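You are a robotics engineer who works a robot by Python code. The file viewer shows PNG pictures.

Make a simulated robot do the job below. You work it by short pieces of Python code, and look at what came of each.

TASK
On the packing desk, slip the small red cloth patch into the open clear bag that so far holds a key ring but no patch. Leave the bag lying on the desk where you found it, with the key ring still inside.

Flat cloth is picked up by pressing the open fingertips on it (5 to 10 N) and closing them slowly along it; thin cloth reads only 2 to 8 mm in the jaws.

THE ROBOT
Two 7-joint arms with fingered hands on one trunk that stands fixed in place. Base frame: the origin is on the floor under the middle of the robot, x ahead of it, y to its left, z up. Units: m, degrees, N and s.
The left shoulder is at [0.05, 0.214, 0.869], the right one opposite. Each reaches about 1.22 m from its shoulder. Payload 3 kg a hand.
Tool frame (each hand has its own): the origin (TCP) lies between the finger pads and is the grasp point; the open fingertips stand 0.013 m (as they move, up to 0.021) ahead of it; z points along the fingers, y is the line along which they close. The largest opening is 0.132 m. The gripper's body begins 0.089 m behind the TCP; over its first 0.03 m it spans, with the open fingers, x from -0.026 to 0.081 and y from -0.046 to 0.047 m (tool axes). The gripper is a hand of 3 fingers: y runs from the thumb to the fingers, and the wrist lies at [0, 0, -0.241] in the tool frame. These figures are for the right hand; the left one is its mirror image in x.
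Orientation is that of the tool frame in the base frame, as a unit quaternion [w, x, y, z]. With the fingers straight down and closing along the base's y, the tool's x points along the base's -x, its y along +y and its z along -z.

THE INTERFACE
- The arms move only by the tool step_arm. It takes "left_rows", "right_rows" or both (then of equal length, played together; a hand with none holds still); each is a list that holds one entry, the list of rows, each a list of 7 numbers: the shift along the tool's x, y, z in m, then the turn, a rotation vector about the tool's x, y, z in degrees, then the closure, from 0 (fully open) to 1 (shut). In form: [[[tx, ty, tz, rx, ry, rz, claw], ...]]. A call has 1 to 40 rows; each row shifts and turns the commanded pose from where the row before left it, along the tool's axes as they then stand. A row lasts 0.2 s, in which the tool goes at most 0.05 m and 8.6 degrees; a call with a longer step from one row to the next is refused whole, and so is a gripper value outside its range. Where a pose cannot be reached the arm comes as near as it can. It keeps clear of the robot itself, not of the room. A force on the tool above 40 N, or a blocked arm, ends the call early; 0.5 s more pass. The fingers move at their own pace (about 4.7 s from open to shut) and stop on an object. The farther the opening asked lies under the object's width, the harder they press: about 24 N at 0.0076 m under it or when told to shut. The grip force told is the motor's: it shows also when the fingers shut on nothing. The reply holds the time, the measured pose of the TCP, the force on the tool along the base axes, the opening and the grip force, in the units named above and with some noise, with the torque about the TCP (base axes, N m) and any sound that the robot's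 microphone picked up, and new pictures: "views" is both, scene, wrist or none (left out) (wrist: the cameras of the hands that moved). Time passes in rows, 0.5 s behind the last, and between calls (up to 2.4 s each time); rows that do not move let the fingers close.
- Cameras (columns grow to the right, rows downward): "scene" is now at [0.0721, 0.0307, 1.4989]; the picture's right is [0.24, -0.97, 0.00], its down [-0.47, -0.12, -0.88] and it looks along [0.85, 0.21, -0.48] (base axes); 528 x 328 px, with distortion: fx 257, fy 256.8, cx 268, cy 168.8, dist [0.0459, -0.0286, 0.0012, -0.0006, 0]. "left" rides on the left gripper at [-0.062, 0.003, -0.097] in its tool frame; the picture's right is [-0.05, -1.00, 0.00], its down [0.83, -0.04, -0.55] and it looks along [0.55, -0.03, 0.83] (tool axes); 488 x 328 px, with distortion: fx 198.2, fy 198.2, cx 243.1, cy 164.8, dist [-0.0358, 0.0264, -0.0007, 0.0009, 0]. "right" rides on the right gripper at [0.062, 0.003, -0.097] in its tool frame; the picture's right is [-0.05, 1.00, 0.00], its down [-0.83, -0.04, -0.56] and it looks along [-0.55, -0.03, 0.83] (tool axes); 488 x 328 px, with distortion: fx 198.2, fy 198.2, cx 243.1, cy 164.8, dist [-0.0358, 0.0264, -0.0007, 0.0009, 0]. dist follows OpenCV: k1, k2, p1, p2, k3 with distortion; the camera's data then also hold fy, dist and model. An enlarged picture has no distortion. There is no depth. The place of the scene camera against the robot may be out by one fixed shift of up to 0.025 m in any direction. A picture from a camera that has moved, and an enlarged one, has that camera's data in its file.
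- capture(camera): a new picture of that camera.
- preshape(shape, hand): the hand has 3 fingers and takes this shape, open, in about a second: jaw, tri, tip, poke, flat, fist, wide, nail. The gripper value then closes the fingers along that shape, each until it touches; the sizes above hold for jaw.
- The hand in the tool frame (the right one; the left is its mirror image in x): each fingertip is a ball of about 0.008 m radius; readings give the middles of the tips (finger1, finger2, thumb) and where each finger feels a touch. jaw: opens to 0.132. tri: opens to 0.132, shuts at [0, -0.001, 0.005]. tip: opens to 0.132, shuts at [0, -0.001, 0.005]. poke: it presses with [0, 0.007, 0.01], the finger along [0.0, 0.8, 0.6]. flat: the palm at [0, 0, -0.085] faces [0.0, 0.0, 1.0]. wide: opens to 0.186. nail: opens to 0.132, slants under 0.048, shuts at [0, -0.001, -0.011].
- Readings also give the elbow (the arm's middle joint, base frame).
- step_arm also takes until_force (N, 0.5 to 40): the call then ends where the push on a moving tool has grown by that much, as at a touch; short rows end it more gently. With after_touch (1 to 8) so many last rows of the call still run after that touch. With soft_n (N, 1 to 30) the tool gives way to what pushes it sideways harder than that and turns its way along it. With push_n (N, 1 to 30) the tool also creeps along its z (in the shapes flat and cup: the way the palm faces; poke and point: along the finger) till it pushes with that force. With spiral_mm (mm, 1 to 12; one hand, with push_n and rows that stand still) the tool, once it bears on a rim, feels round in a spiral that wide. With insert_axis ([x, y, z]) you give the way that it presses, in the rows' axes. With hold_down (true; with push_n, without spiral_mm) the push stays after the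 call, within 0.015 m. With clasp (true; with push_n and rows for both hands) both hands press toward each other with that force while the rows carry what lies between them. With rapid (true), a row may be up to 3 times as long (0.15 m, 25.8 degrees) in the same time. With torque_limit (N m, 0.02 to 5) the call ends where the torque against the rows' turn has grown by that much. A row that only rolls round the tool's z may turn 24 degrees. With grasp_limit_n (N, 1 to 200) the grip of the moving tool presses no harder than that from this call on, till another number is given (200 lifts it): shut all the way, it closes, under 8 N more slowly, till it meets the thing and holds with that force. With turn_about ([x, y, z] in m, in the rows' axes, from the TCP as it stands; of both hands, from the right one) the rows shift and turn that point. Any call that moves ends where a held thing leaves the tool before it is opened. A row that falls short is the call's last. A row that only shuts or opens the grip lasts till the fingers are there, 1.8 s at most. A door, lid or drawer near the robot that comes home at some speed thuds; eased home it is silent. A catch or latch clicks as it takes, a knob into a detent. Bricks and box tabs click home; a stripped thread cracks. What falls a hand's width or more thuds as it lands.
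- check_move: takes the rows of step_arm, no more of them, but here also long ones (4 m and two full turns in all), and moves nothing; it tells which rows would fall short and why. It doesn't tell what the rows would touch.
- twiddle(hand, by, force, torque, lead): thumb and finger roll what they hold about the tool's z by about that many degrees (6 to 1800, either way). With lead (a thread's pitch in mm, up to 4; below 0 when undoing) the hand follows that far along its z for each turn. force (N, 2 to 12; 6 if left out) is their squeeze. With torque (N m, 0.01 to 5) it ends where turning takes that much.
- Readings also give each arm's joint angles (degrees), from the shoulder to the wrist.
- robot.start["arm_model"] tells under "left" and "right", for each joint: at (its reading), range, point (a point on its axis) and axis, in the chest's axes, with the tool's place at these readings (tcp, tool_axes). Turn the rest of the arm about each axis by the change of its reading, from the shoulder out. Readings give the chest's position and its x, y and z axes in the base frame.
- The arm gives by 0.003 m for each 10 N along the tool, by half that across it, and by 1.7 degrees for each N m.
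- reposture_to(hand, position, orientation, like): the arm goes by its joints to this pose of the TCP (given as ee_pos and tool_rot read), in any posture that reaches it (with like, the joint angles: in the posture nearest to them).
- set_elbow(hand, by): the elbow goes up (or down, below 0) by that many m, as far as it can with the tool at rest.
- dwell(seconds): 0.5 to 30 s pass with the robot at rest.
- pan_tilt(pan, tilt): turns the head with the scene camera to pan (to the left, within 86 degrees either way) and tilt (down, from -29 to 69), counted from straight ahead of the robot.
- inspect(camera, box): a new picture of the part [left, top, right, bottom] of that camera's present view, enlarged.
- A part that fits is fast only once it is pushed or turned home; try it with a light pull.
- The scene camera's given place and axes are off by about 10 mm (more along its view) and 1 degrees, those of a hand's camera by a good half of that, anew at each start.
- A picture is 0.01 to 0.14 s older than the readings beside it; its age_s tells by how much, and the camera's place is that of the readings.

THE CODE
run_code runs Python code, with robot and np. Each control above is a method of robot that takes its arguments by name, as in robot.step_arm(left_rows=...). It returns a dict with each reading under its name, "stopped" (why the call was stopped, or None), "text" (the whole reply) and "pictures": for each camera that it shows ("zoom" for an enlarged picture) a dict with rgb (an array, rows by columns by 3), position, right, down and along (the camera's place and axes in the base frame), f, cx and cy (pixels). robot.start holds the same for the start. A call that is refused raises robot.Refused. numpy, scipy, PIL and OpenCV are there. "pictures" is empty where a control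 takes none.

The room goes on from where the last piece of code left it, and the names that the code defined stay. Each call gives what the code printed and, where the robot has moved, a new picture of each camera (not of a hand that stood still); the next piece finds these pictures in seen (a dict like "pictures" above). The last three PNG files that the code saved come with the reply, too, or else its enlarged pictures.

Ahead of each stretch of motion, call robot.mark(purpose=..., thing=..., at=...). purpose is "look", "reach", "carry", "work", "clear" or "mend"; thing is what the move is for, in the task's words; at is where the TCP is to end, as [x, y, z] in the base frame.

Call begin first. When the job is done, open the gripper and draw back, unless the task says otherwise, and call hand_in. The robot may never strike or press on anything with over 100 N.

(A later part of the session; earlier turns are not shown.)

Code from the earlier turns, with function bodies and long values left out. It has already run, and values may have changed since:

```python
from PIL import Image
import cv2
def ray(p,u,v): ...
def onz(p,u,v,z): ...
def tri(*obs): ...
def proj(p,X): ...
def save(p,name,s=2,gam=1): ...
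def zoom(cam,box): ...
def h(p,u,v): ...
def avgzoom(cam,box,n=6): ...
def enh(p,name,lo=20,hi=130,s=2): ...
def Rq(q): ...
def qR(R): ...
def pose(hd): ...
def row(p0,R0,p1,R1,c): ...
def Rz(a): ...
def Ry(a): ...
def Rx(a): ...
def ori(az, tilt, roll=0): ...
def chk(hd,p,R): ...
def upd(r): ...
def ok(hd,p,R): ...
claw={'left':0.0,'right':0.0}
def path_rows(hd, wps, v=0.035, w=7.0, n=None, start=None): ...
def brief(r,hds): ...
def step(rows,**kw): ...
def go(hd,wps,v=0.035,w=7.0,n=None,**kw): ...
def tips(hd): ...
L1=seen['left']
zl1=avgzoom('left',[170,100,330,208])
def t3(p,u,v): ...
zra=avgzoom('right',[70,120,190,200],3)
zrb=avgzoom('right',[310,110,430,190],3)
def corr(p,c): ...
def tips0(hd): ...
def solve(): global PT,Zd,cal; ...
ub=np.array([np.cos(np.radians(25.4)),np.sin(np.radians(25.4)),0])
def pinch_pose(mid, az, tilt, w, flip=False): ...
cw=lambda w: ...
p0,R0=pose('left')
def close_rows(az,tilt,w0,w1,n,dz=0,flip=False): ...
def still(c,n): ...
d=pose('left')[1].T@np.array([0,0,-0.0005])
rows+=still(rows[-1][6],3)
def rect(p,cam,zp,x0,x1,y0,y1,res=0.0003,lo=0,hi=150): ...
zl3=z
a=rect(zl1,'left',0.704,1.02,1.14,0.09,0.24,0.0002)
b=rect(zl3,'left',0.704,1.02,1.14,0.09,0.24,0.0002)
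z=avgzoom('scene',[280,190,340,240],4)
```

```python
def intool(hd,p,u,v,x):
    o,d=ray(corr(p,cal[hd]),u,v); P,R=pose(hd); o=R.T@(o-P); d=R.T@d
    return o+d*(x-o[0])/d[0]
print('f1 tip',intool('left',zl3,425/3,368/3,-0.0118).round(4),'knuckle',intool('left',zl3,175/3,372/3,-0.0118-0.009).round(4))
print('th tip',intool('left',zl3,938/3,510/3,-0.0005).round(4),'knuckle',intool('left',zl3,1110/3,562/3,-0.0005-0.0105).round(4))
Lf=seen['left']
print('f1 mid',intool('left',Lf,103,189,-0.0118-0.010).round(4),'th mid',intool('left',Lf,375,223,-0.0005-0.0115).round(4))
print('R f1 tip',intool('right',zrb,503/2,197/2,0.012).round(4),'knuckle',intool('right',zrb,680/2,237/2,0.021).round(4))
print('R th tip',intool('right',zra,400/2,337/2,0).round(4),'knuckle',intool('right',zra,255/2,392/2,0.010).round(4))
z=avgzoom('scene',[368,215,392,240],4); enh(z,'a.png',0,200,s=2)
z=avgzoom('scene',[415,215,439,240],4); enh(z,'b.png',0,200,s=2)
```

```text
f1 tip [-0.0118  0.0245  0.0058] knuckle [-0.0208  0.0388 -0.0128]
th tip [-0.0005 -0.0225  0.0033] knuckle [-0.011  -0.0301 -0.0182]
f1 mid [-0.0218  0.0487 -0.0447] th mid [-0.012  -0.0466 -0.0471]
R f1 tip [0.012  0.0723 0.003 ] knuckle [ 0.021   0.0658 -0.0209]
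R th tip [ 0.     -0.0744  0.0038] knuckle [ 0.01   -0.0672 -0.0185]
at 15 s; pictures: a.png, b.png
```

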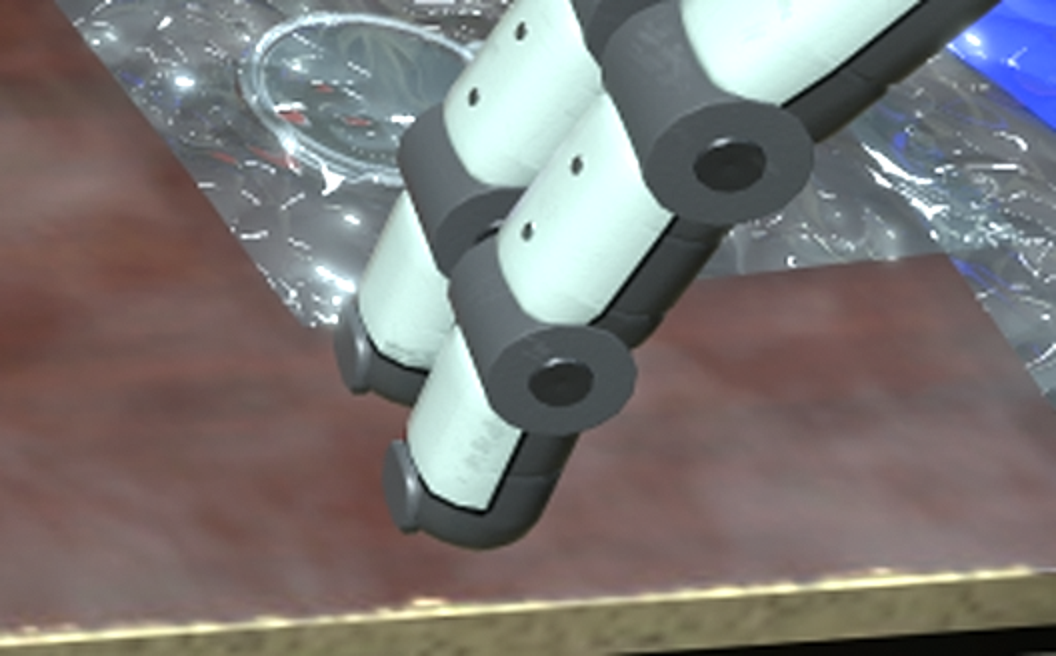

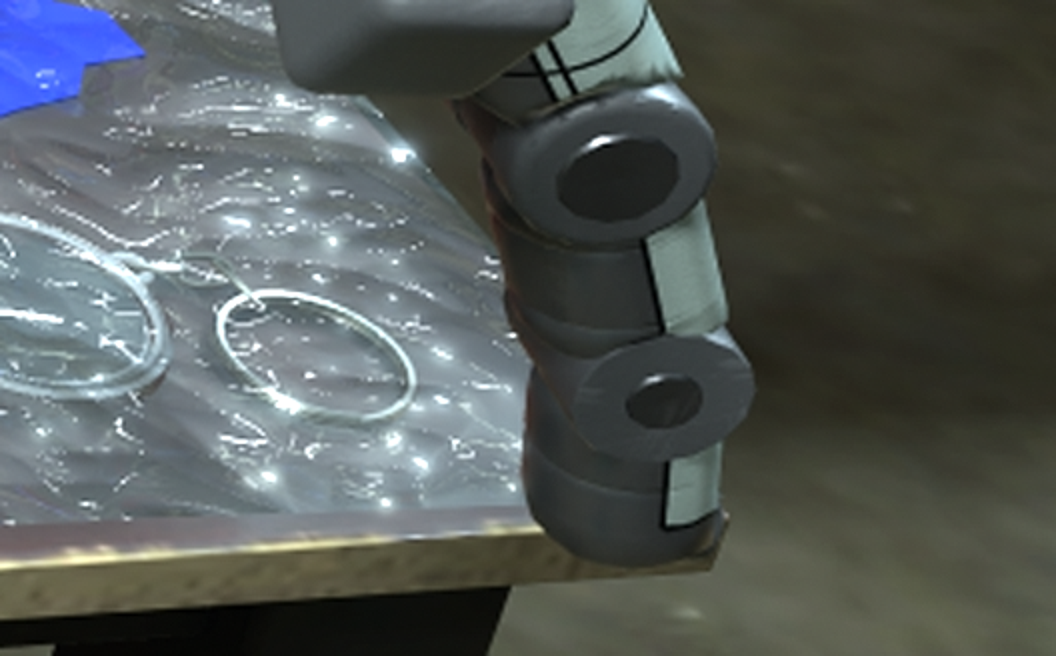

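```python
d=pose('left')[1].T@np.array([0,0,-0.0011]); c=claw['left']
rows=[[*map(float,d),0,0,0,c]]*2+still(c,1)+close_rows(12,54,0.030,0.013,5)
rows+=still(rows[-1][6],3)
r=step({'left':rows}); print(tips('left'))
def touches(hd,r):
    p,R=pose(hd); return [None if t is None else (p+R@np.array(t)).round(4) for t in r.get(hd+'_touch',[])]
print(touches('left',r))
zl4=avgzoom('left',[140,90,360,240],3); enh(zl4,'a.png',0,150,s=3)
```

```text
t 18.2 stopped stopped in row 11 (left hand): the held thing left the tool; the commanded pose is now the measured one
left {'ee_pos': [1.0681, 0.16, 0.718], 'tool_rot': [0.44, 0.059, 0.888, 0.122], 'force': [-0.8, -0.5, 0.6], 'mean force': [-0.49, -0.76, 6.23], 'torque': [0.0, -0.04, 0.0], 'width': 0.0127, 'finger_force': 0.1, 'shape': 'tip', 'fingertips': [[-0.0126, 0.0146, 0.0054], [0.0124, 0.0185, 0.0062], [0.0003, -0.0147, 0.0034]], 'touch': [None, None, [0.0046, -0.0169, 0.014]], 'joint angles': [-3.4, 34.1, -3.2, -0.1, -37.2, 10.2, 115.6], "joints allow a turn about the tool's z of": [290.0, -70.0]}
stopped in row 11 (left hand) the held thing left the tool; the commanded pose is now the measured one
[[1.08   0.1723 0.7284]
 [1.0655 0.1815 0.7098]
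 [1.0707 0.1465 0.7118]]
[None, None, array([1.0765, 0.147 , 0.7018])]
at 18 s; pictures: scene, left, a.png
```

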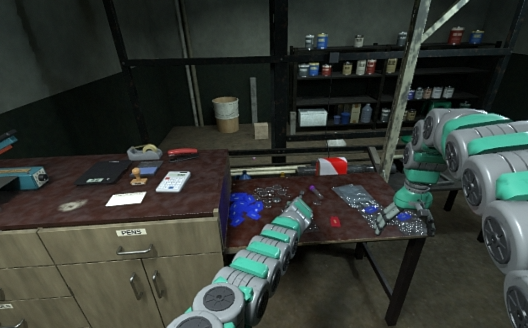

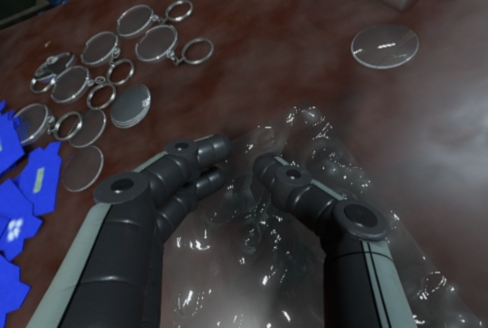

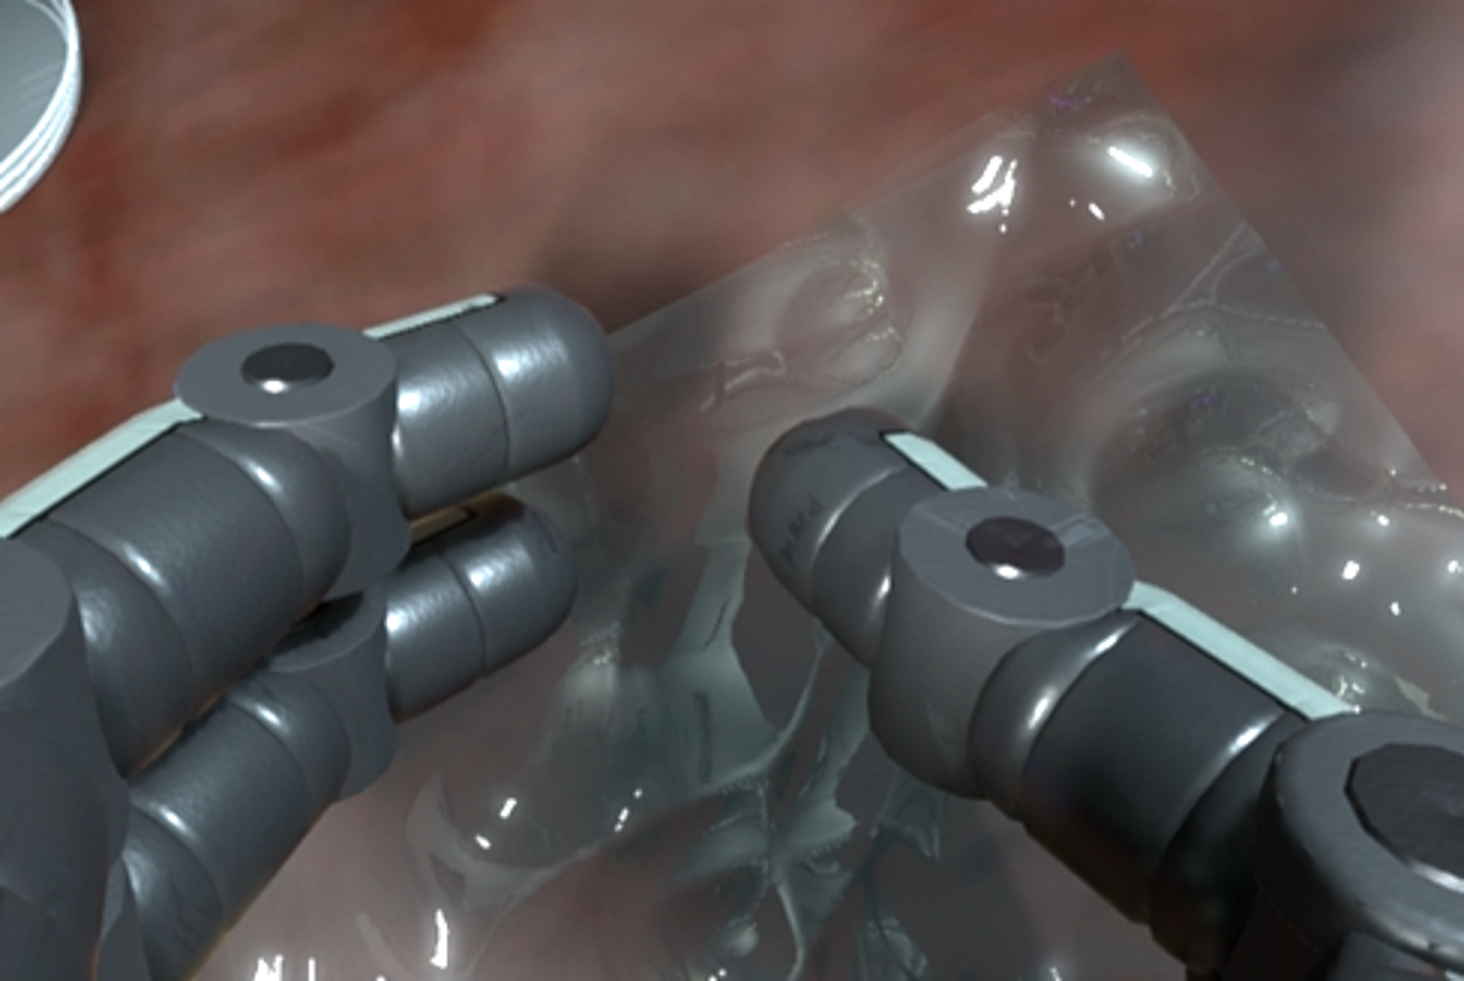

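```python
ims=[rect(q,'left',0.704,1.03,1.135,0.10,0.20,0.0002,20,130) for q in (zl1,zl3,zl4)]
Image.fromarray(np.hstack(ims)).save('a.png')
zl5=avgzoom('left',[230,100,320,160],5); enh(zl5,'b.png',30,130,s=3)
```

```text
at 18 s; pictures: a.png, b.png
```

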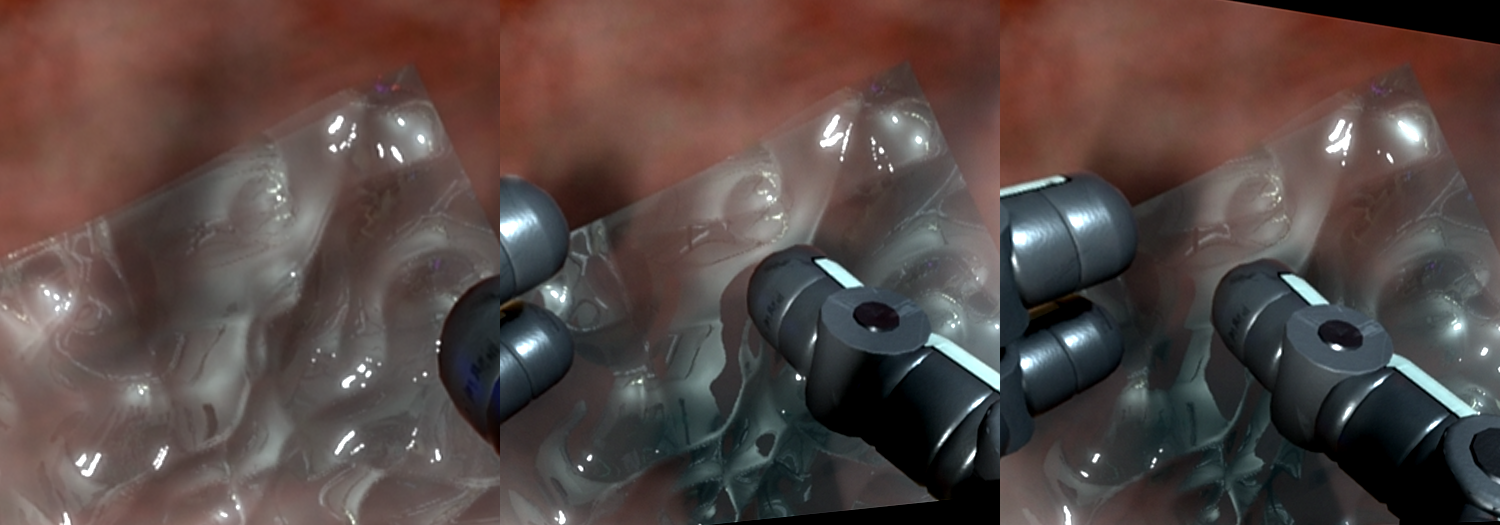

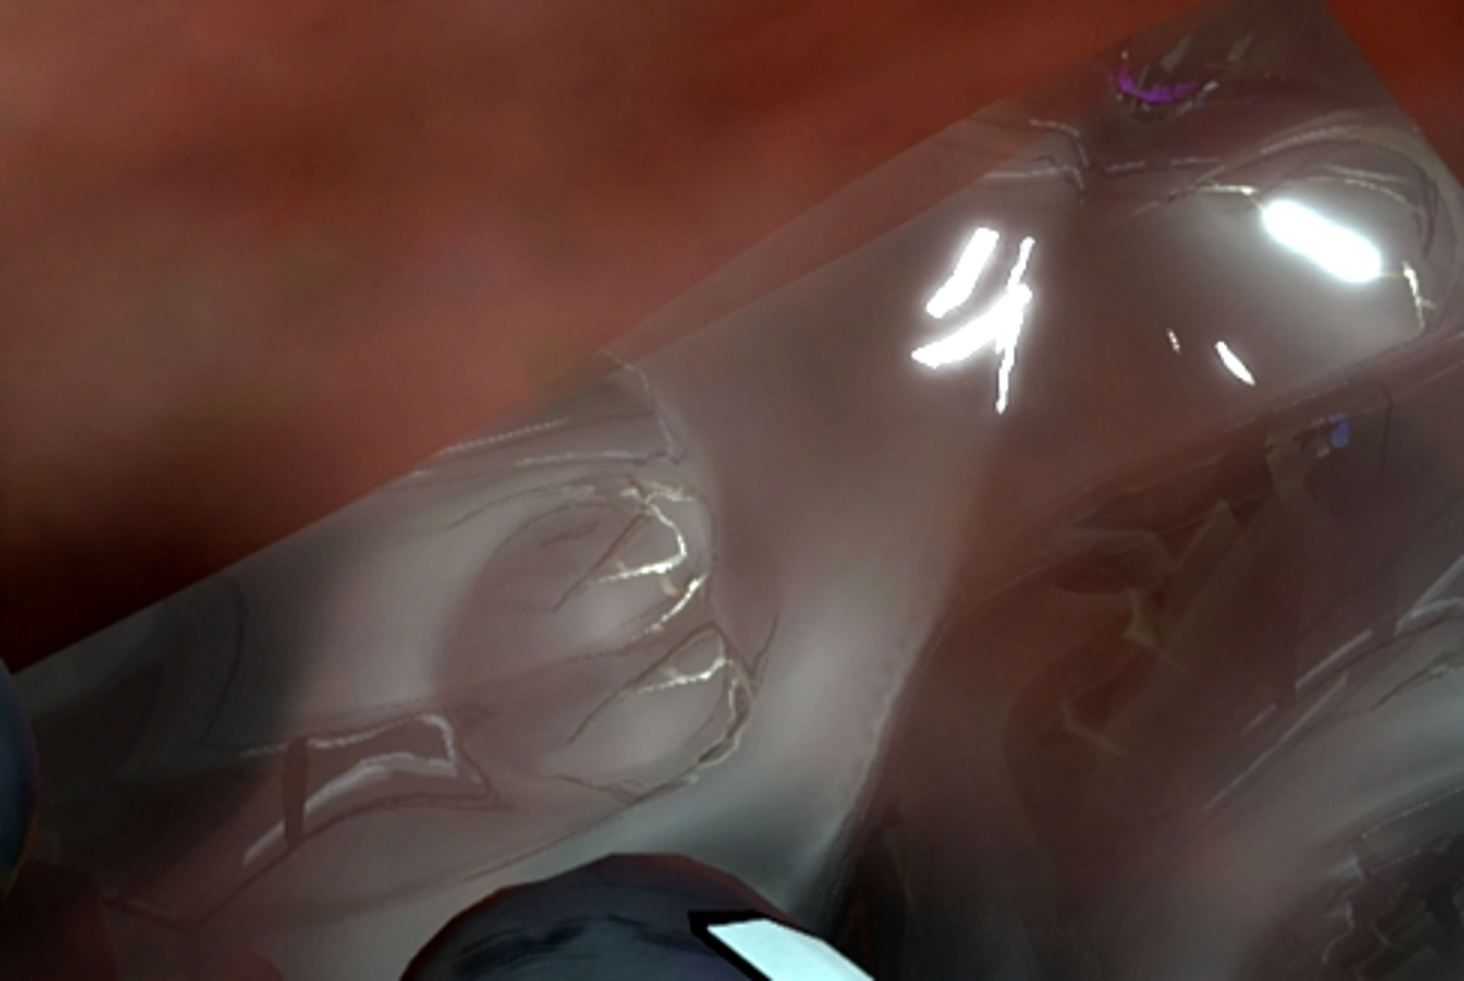

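```python
d=pose('left')[1].T@np.array([0,0,-0.0012]); c=claw['left']
rows=[[*map(float,d),0,0,0,c]]*2+close_rows(12,54,0.013,0.0,4)
rows+=still(1.0,4)
r=step({'left':rows}); print(tips('left'))
print(touches('left',r))
zl4=avgzoom('left',[140,90,360,240],3); enh(zl4,'a.png',0,150,s=3)
```

```text
t 20.7 stopped None
left {'ee_pos': [1.0678, 0.1594, 0.7174], 'tool_rot': [0.432, 0.122, 0.88, 0.157], 'force': [-1.4, 1.2, 8.4], 'mean force': [-0.59, 1.72, 7.36], 'torque': [0.1, 0.03, -0.02], 'width': 0.0029, 'finger_force': 24.6, 'shape': 'tip', 'fingertips': [[-0.0128, 0.003, 0.0018], [0.0116, 0.0054, 0.003], [0.0001, 0.0005, -0.0014]], 'touch': [None, [0.0131, 0.0028, 0.0079], None], 'joint angles': [-2.7, 34.2, -3.6, -0.2, -38.4, 10.3, 108.1], "joints allow a turn about the tool's z of": [280.0, -80.0]}
[[1.0771 0.158  0.7267]
 [1.0637 0.1689 0.7094]
 [1.0667 0.1597 0.7183]]
[None, array([1.0665, 0.1679, 0.7045]), None]
at 21 s; pictures: scene, left, a.png
```

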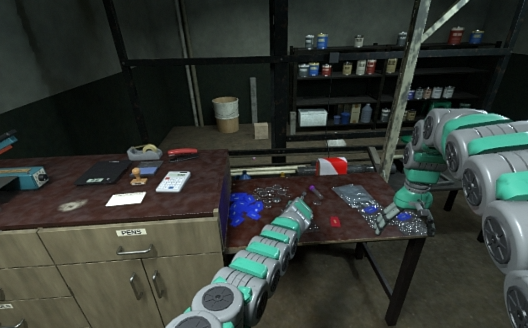

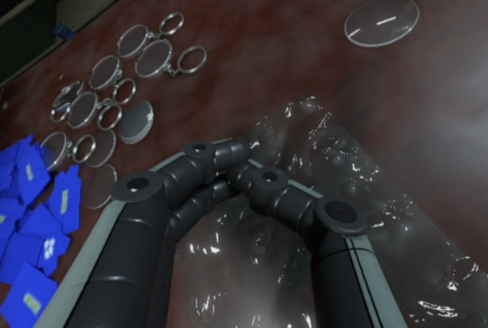

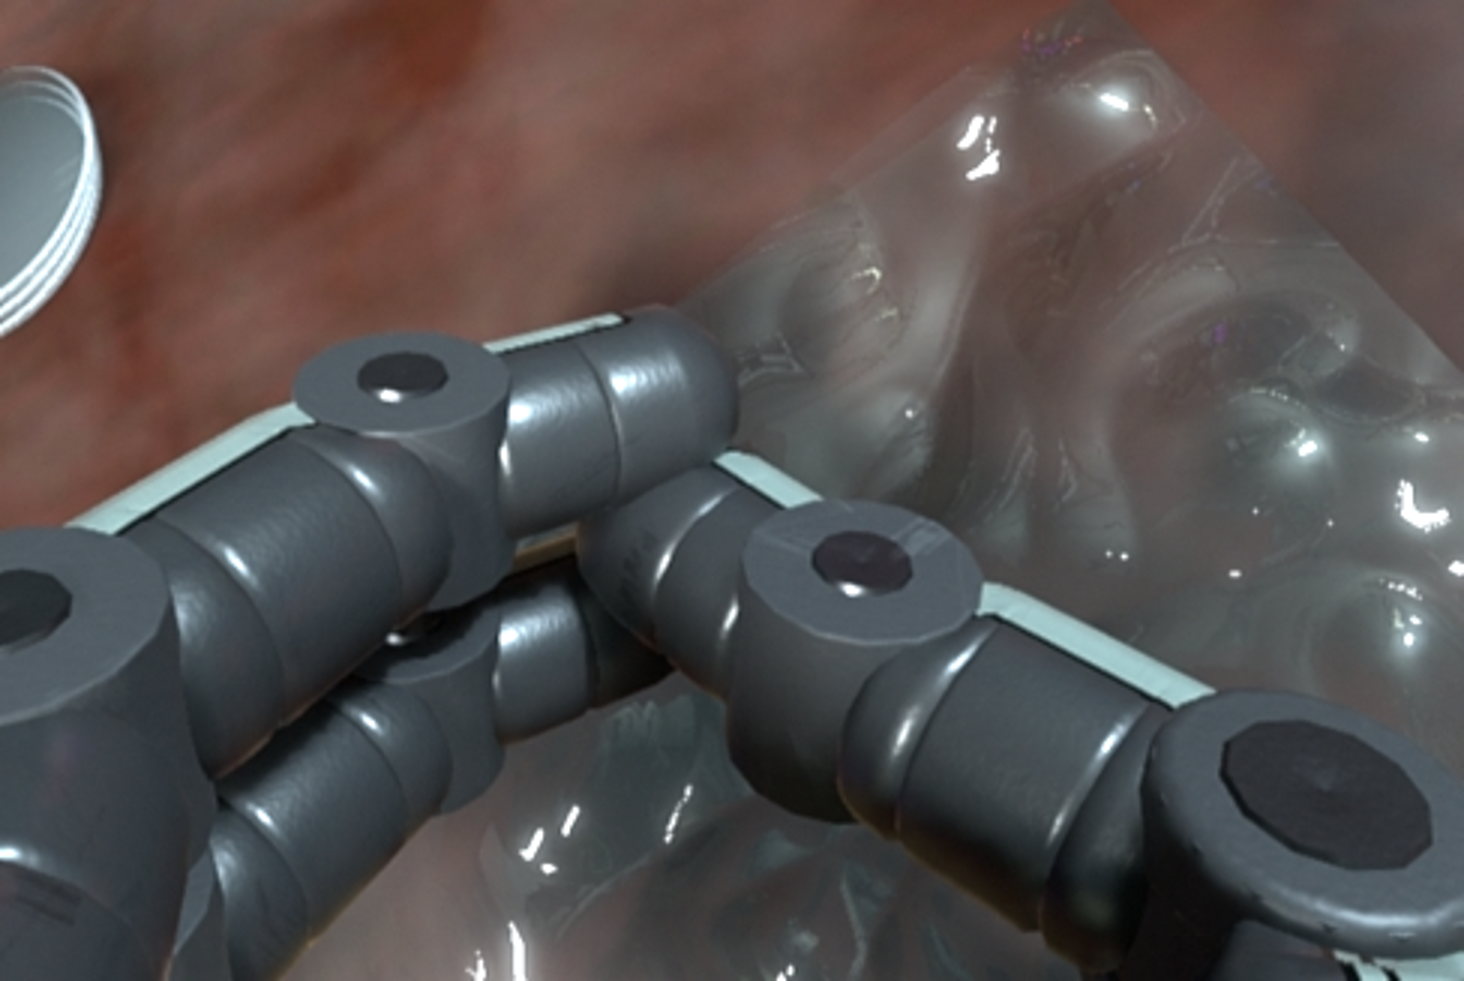

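```python
p,R=pose('left')
robot.mark(purpose='work',thing='lift the top sheet of the bag',at=[1.064,0.159,0.738])
r=go('left',[(p+[-0.003,0,0.022],R,1.0)],v=0.006); print(tips('left'),touches('left',r))
zl6=avgzoom('left',[120,70,380,245],3); enh(zl6,'a.png',0,150,s=3)
```

```text
t 22.2 stopped None
left {'ee_pos': [1.066, 0.16, 0.7358], 'tool_rot': [0.432, 0.121, 0.88, 0.155], 'force': [0.1, -0.5, -0.3], 'torque': [-0.01, -0.01, -0.06], 'width': 0.0003, 'finger_force': 3.2, 'shape': 'tip', 'fingertips': [[-0.0119, 0.0042, 0.0041], [0.0119, 0.0054, 0.0043], [-0.0005, -0.0038, 0.0007]], 'joint angles': [-3.8, 32.3, -2.9, 2.1, -40.4, 9.3, 111.6], "joints allow a turn about the tool's z of": [280.0, -80.0]}
[[1.0767 0.1604 0.7436]
 [1.0628 0.1698 0.7267]
 [1.0666 0.1564 0.7343]] []
at 22 s; pictures: scene, left, a.png
```

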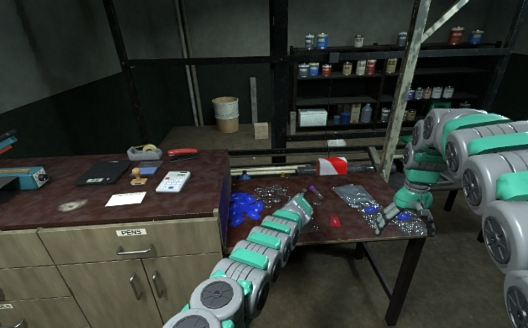

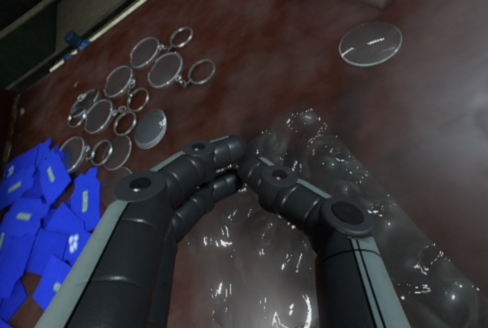

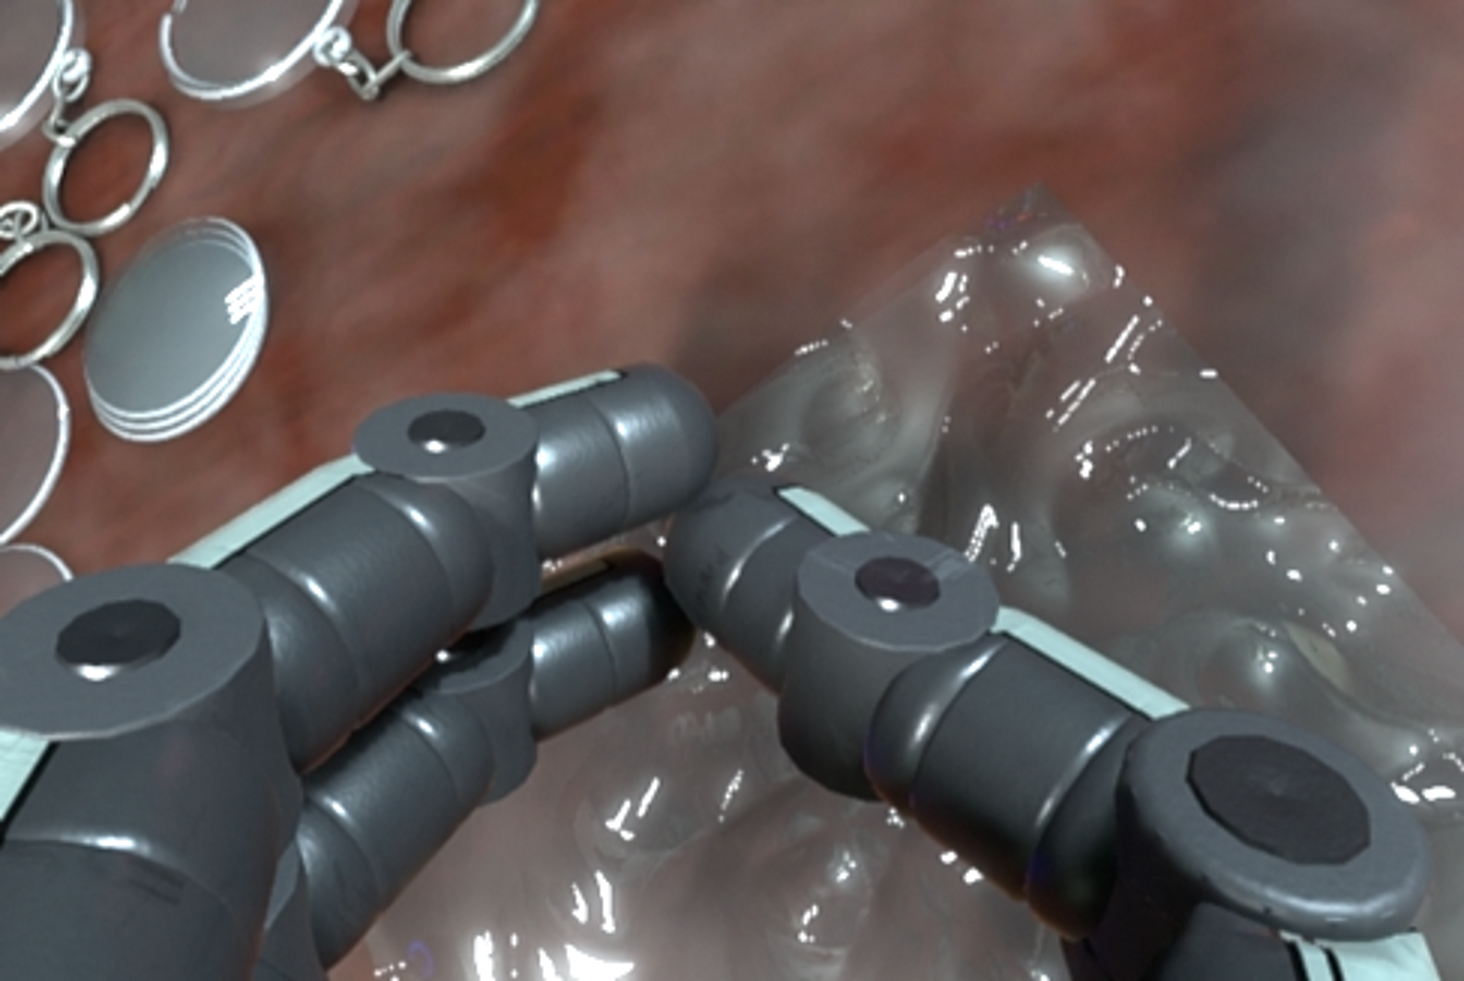

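```python
rf,rt=0.0078,0.0087
G=np.array([1.093,0.178,0.701])-ub*0.024
for az in (25,22,19,16):
    if ok('left',*pinch_pose(G-[0,0,0.005],az,69,0.056)) and ok('left',*pinch_pose(G+ub*0.004,az,69,0.02)): break
print(az); AZ=az
p,R=pinch_pose(G+[0,0,0.010],AZ,69,0.056)
robot.mark(purpose='mend',thing='pinch the top sheet of the bag again, with the pads',at=[float(x) for x in p-[0,0,0.010]])
r=go('left',[(p+[0,0,0.012],R,cw(0.056)),(p,R,cw(0.056))],v=0.008,w=4.5)
if r:
    r=go('left',[(p-[0,0,0.016],R,cw(0.056))],n=20,until_force=3.5)
    print(tips('left'),touches('left',r))
```

```text
22
t 25.0 stopped None
left {'ee_pos': [1.0695, 0.1645, 0.7263], 'tool_rot': [0.546, -0.098, 0.819, 0.146], 'force': [0.1, -0.1, 0.1], 'torque': [0.01, 0.01, -0.01], 'width': 0.0554, 'finger_force': 0.1, 'shape': 'tip', 'fingertips': [[-0.0121, 0.0358, 0.0046], [0.0127, 0.0361, 0.0055], [-0.0001, -0.0371, 0.0036]], 'joint angles': [-21.8, 37.5, 6.6, -2.7, -61.9, 10.3, 157.4], "joints allow a turn about the tool's z of": [340.0, -10.0]}
t 28.9 stopped stopped in row 17 (left hand): the force on the tool changed by as much as was asked; the commanded pose now lies on the row's line, as far along as the tool got
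left {'ee_pos': [1.0684, 0.1678, 0.7159], 'tool_rot': [0.546, -0.1, 0.819, 0.144], 'force': [0.2, -0.8, 1.5], 'torque': [0.03, 0.01, 0.0], 'width': 0.0559, 'finger_force': 0.1, 'shape': 'tip', 'fingertips': [[-0.0121, 0.0358, 0.0046], [0.0127, 0.0361, 0.0055], [-0.0001, -0.0371, 0.0036]], 'joint angles': [-18.0, 37.4, 4.1, -2.2, -67.2, 10.4, 162.0], "joints allow a turn about the tool's z of": [340.0, -10.0]}
stopped in row 17 (left hand) the force on the tool changed by as much as was asked; the commanded pose now lies on the row's line, as far along as the tool got
[[1.0655 0.2031 0.7299]
 [1.0567 0.2035 0.7068]
 [1.0835 0.1342 0.71  ]] []
at 29 s; pictures: scene, left
```

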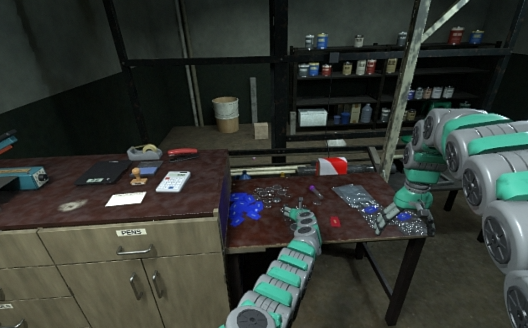

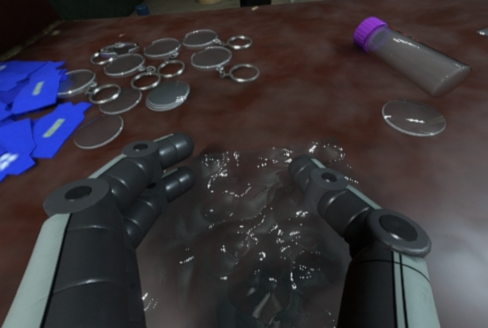

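```python
d=pose('left')[1].T@np.array([0,0,-0.0013]); c=claw['left']
rows=[[*map(float,d),0,0,0.8,c]]*2+still(c,3)
r=step({'left':rows}); print(tips('left'),touches('left',r))
zl7=avgzoom('left',[120,90,380,265],3); enh(zl7,'a.png',0,130,s=3)
z=avgzoom('right',[320,185,400,265],4); enh(z,'b.png',0,110,s=2)
```

```text
t 29.9 stopped None
left {'ee_pos': [1.0703, 0.1681, 0.7155], 'tool_rot': [0.546, -0.092, 0.819, 0.151], 'force': [-1.1, -0.5, 5.8], 'mean force': [-0.95, -0.69, 5.75], 'torque': [-0.19, -0.12, -0.08], 'width': 0.0555, 'finger_force': 0.0, 'shape': 'tip', 'fingertips': [[-0.0121, 0.0358, 0.0046], [0.0127, 0.0361, 0.0055], [-0.0001, -0.0371, 0.0036]], 'touch': [None, None, [0.0051, -0.0406, 0.0141]], 'joint angles': [-17.4, 37.5, 3.8, -2.4, -67.7, 10.4, 161.1], "joints allow a turn about the tool's z of": [340.0, -10.0]}
[[1.0677 0.2031 0.7303]
 [1.0588 0.204  0.7071]
 [1.0852 0.1346 0.7089]] [None, None, array([1.0934, 0.135 , 0.6998])]
at 30 s; pictures: scene, left, a.png, b.png
```

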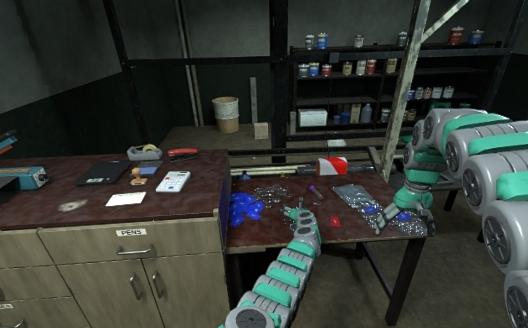

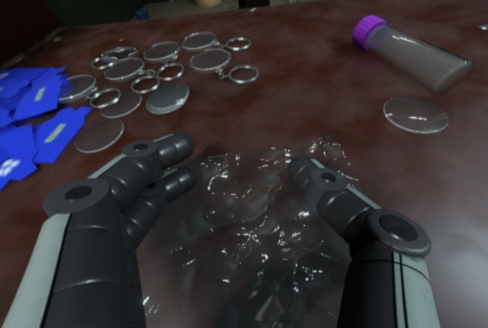

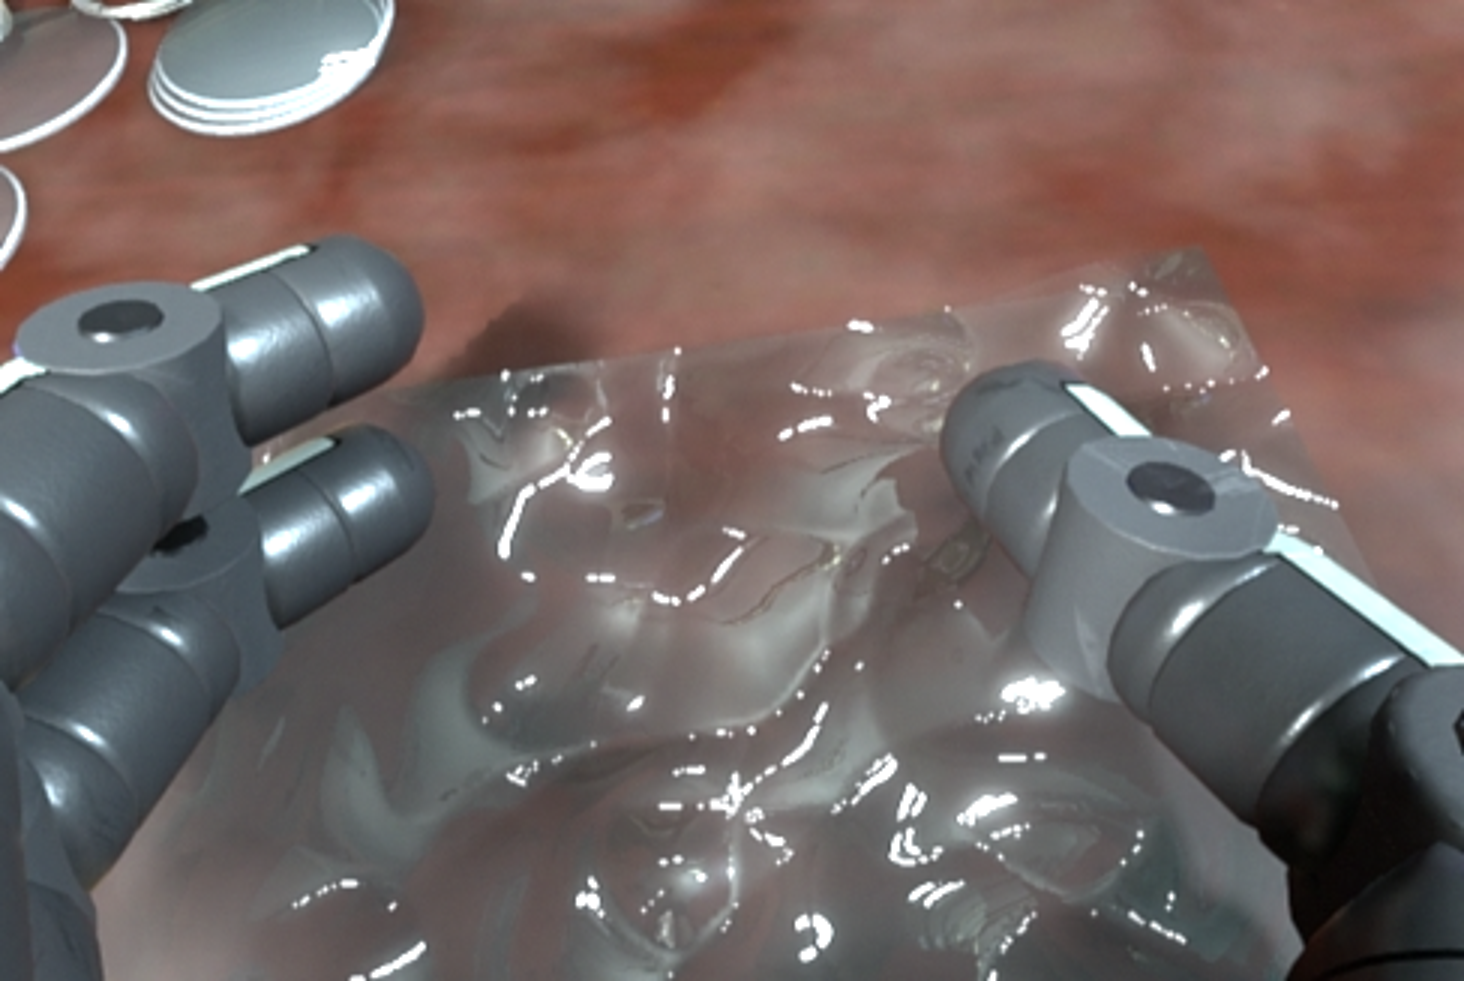

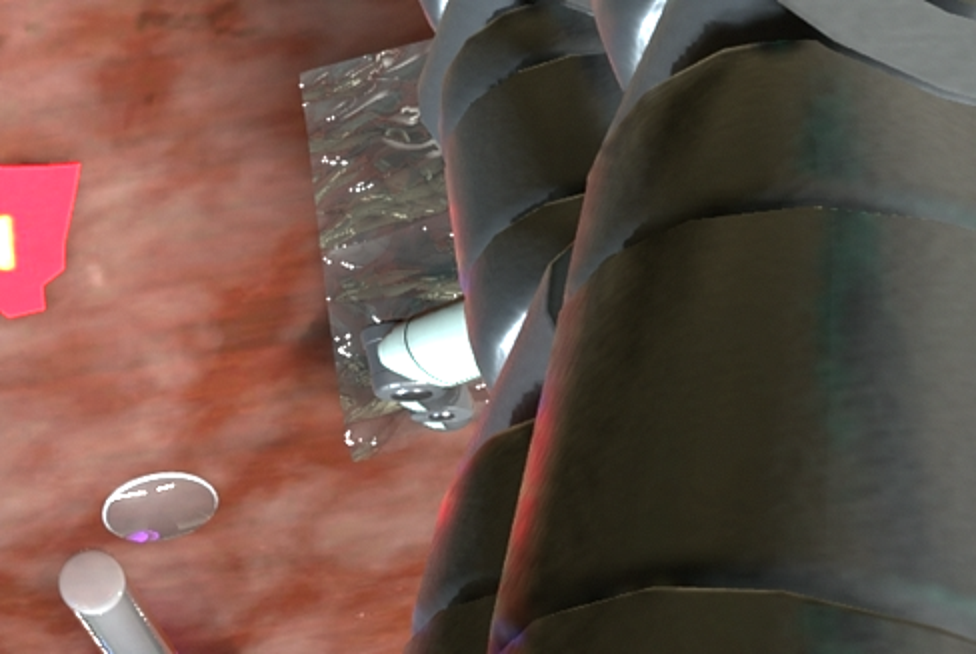

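```python
from scipy.ndimage import gaussian_filter as gf
def hp(a):
    a=a.astype(float); g=a[...,1]/(a[...,0]+5); g=gf(g,1.5)-gf(g,14); return g-g.mean()
box=(1.13,1.18,0.12,0.19)
for zz in np.arange(0.690,0.711,0.002):
    A=hp(rect(L1,'left',zz,*box,0.0004,0,200)); out=[]
    for q in (Lf,zl6,zl7,seen['left']):
        B=hp(rect(q,'left',zz,*box,0.0004,0,200)); out.append((A*B).sum()/np.sqrt((A*A).sum()*(B*B).sum()))
    print(round(zz,3),np.round(out,2))
c=lambda p:corr(p,cal['left'])
print('corner',tri(t3(c(zl1),1028,180),t3(c(zl3),1168,108),t3(c(zl6),1036,182),t3(c(zl7),1200,246)))
print('hump',tri(t3(c(zl1),925,208),t3(c(zl3),1050,148),t3(c(zl7),1103,262)))
print('disc',tri((c(L1),329.5,95.5),(c(Lf),391,65.5),(c(seen['left']),415,116)))
L7=seen['left']
z=avgzoom('left',[260,125,360,192],5); enh(z,'a.png',10,110,s=3)
z=avgzoom('left',[130,150,230,217],5); enh(z,'b.png',10,110,s=3)
```

```text
0.69 [0.75 0.2  0.55 0.53]
0.692 [0.78 0.21 0.65 0.62]
0.694 [0.81 0.21 0.56 0.72]
0.696 [0.83 0.2  0.4  0.8 ]
0.698 [0.85 0.19 0.36 0.82]
0.7 [0.85 0.19 0.29 0.79]
0.702 [0.85 0.2  0.21 0.72]
0.704 [0.83 0.21 0.13 0.63]
0.706 [0.8  0.2  0.08 0.54]
0.708 [0.77 0.18 0.05 0.44]
0.71 [0.73 0.16 0.03 0.34]
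corner (array([1.12221866, 0.11804147, 0.704442  ]), [0.0007, 0.0004, 0.0004, 0.0003])
hump (array([1.11789994, 0.12996659, 0.70331511]), [0.0002, 0.0006, 0.0007])
disc (array([1.16443641, 0.06165737, 0.69732989]), [0.0011, 0.0005, 0.0015])
at 30 s; pictures: a.png, b.png
```

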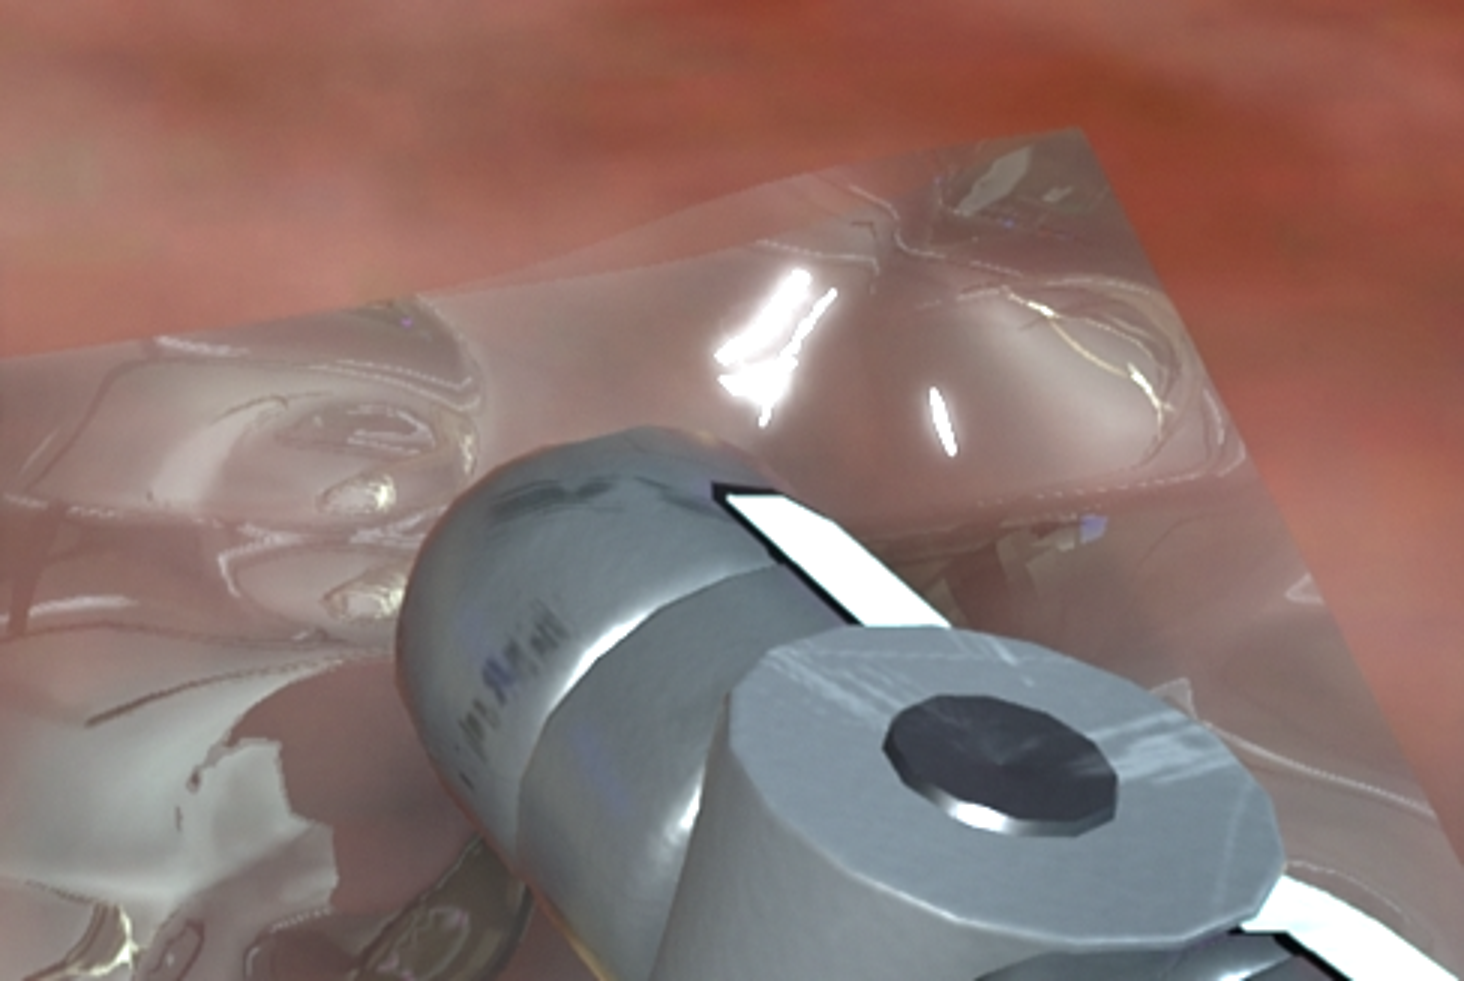

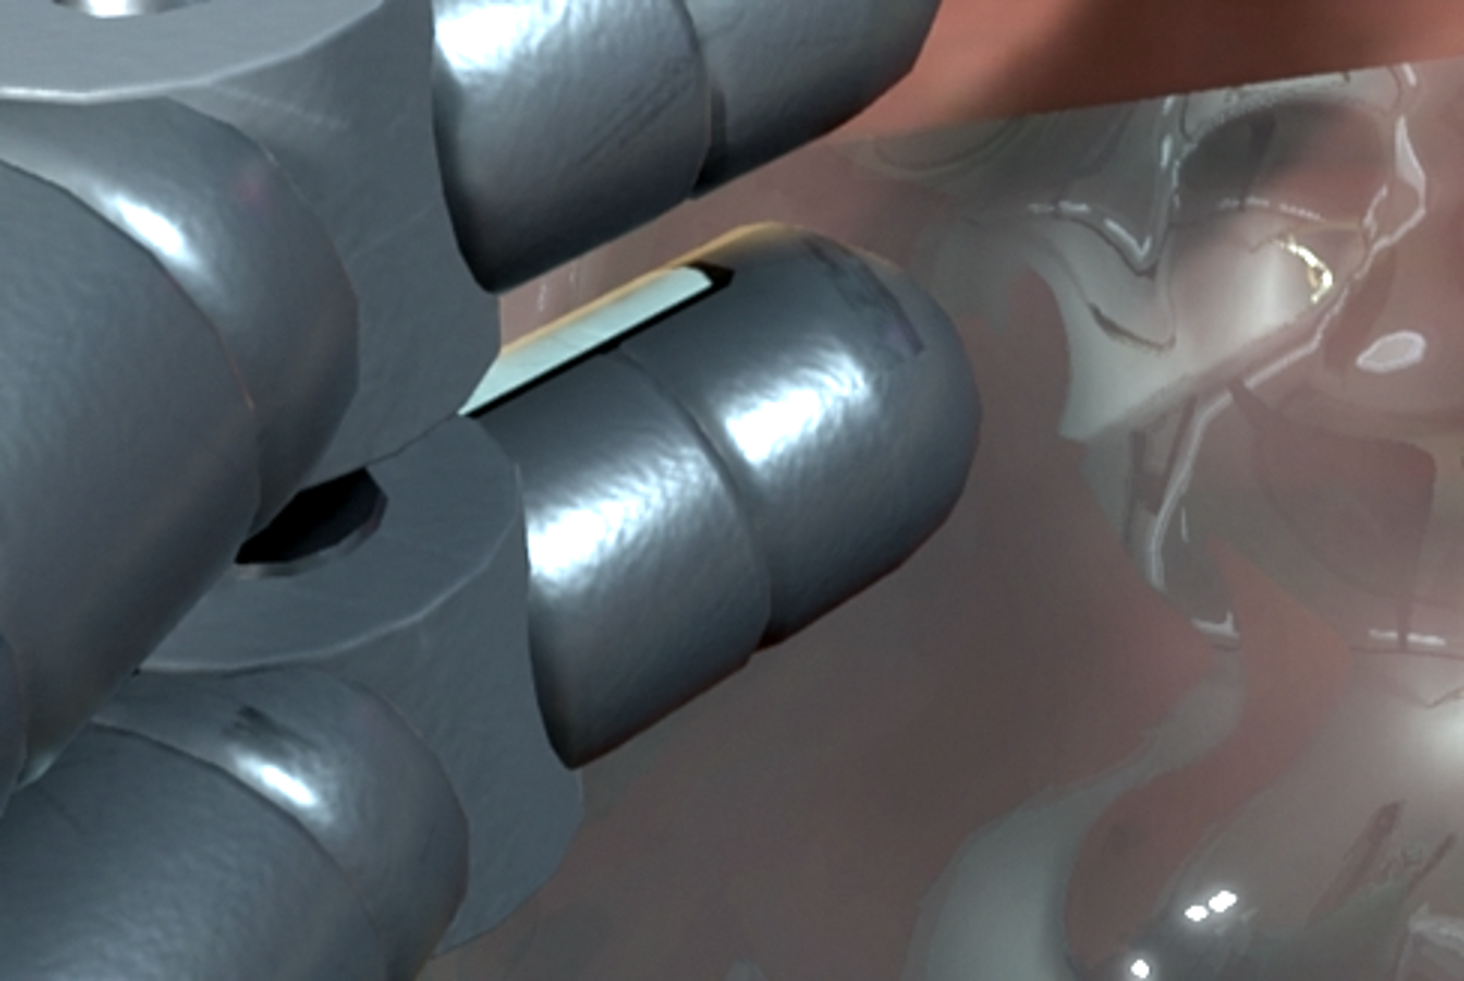

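```python
d=pose('left')[1].T@np.array([0,0,-0.0007]); c=claw['left']
rows=[[*map(float,d),0,0,-0.8,c]]*2+still(c,3)
r=step({'left':rows}); print(tips('left'),touches('left',r))
```

```text
t 31.0 stopped None
left {'ee_pos': [1.0702, 0.1679, 0.7151], 'tool_rot': [0.55, -0.101, 0.815, 0.148], 'force': [1.4, 0.4, 10.5], 'mean force': [1.08, 0.34, 10.5], 'torque': [0.17, 0.0, -0.03], 'width': 0.0556, 'finger_force': 0.1, 'shape': 'tip', 'fingertips': [[-0.0121, 0.0358, 0.0046], [0.0127, 0.0361, 0.0055], [-0.0001, -0.0371, 0.0036]], 'touch': [None, [0.0171, 0.0359, 0.0118], [0.0062, -0.0409, 0.0137]], 'joint angles': [-15.9, 37.6, 2.6, -2.5, -69.9, 10.7, 163.6], "joints allow a turn about the tool's z of": [340.0, 0.0]}
[[1.067  0.203  0.7294]
 [1.0584 0.2036 0.7061]
 [1.0855 0.1345 0.7091]] [None, array([1.0623, 0.2056, 0.6998]), array([1.0932, 0.1345, 0.6992])]
at 31 s; pictures: scene
```

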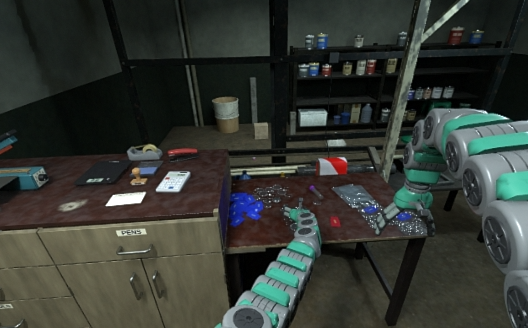

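```python
robot.mark(purpose='work',thing='pinch the top sheet of the bag',at=[1.07,0.168,0.715])
rows=close_rows(AZ,69,0.056,0.036,8); rows+=still(rows[-1][6],1)
r=step({'left':rows}); print(tips('left'),touches('left',r))
zl8=avgzoom('left',[120,90,380,265],3); enh(zl8,'a.png',0,130,s=3)
```

```text
t 33.8 stopped stopped in row 9 (left hand): the held thing left the tool; the commanded pose is now the measured one
left {'ee_pos': [1.0695, 0.1658, 0.7146], 'tool_rot': [0.545, -0.08, 0.818, 0.162], 'force': [0.6, -0.5, 1.0], 'torque': [0.02, -0.03, -0.01], 'width': 0.0358, 'finger_force': 0.1, 'shape': 'tip', 'fingertips': [[-0.0126, 0.0262, 0.0045], [0.0116, 0.0277, 0.0065], [-0.0004, -0.0267, 0.0038]], 'joint angles': [-15.1, 37.4, 2.0, -2.2, -70.8, 10.8, 161.3], "joints allow a turn about the tool's z of": [340.0, -10.0]}
stopped in row 9 (left hand) the held thing left the tool; the commanded pose is now the measured one
[[1.0703 0.1913 0.7293]
 [1.0621 0.1945 0.7066]
 [1.0812 0.1422 0.7089]] []
at 34 s; pictures: scene, left, a.png
```

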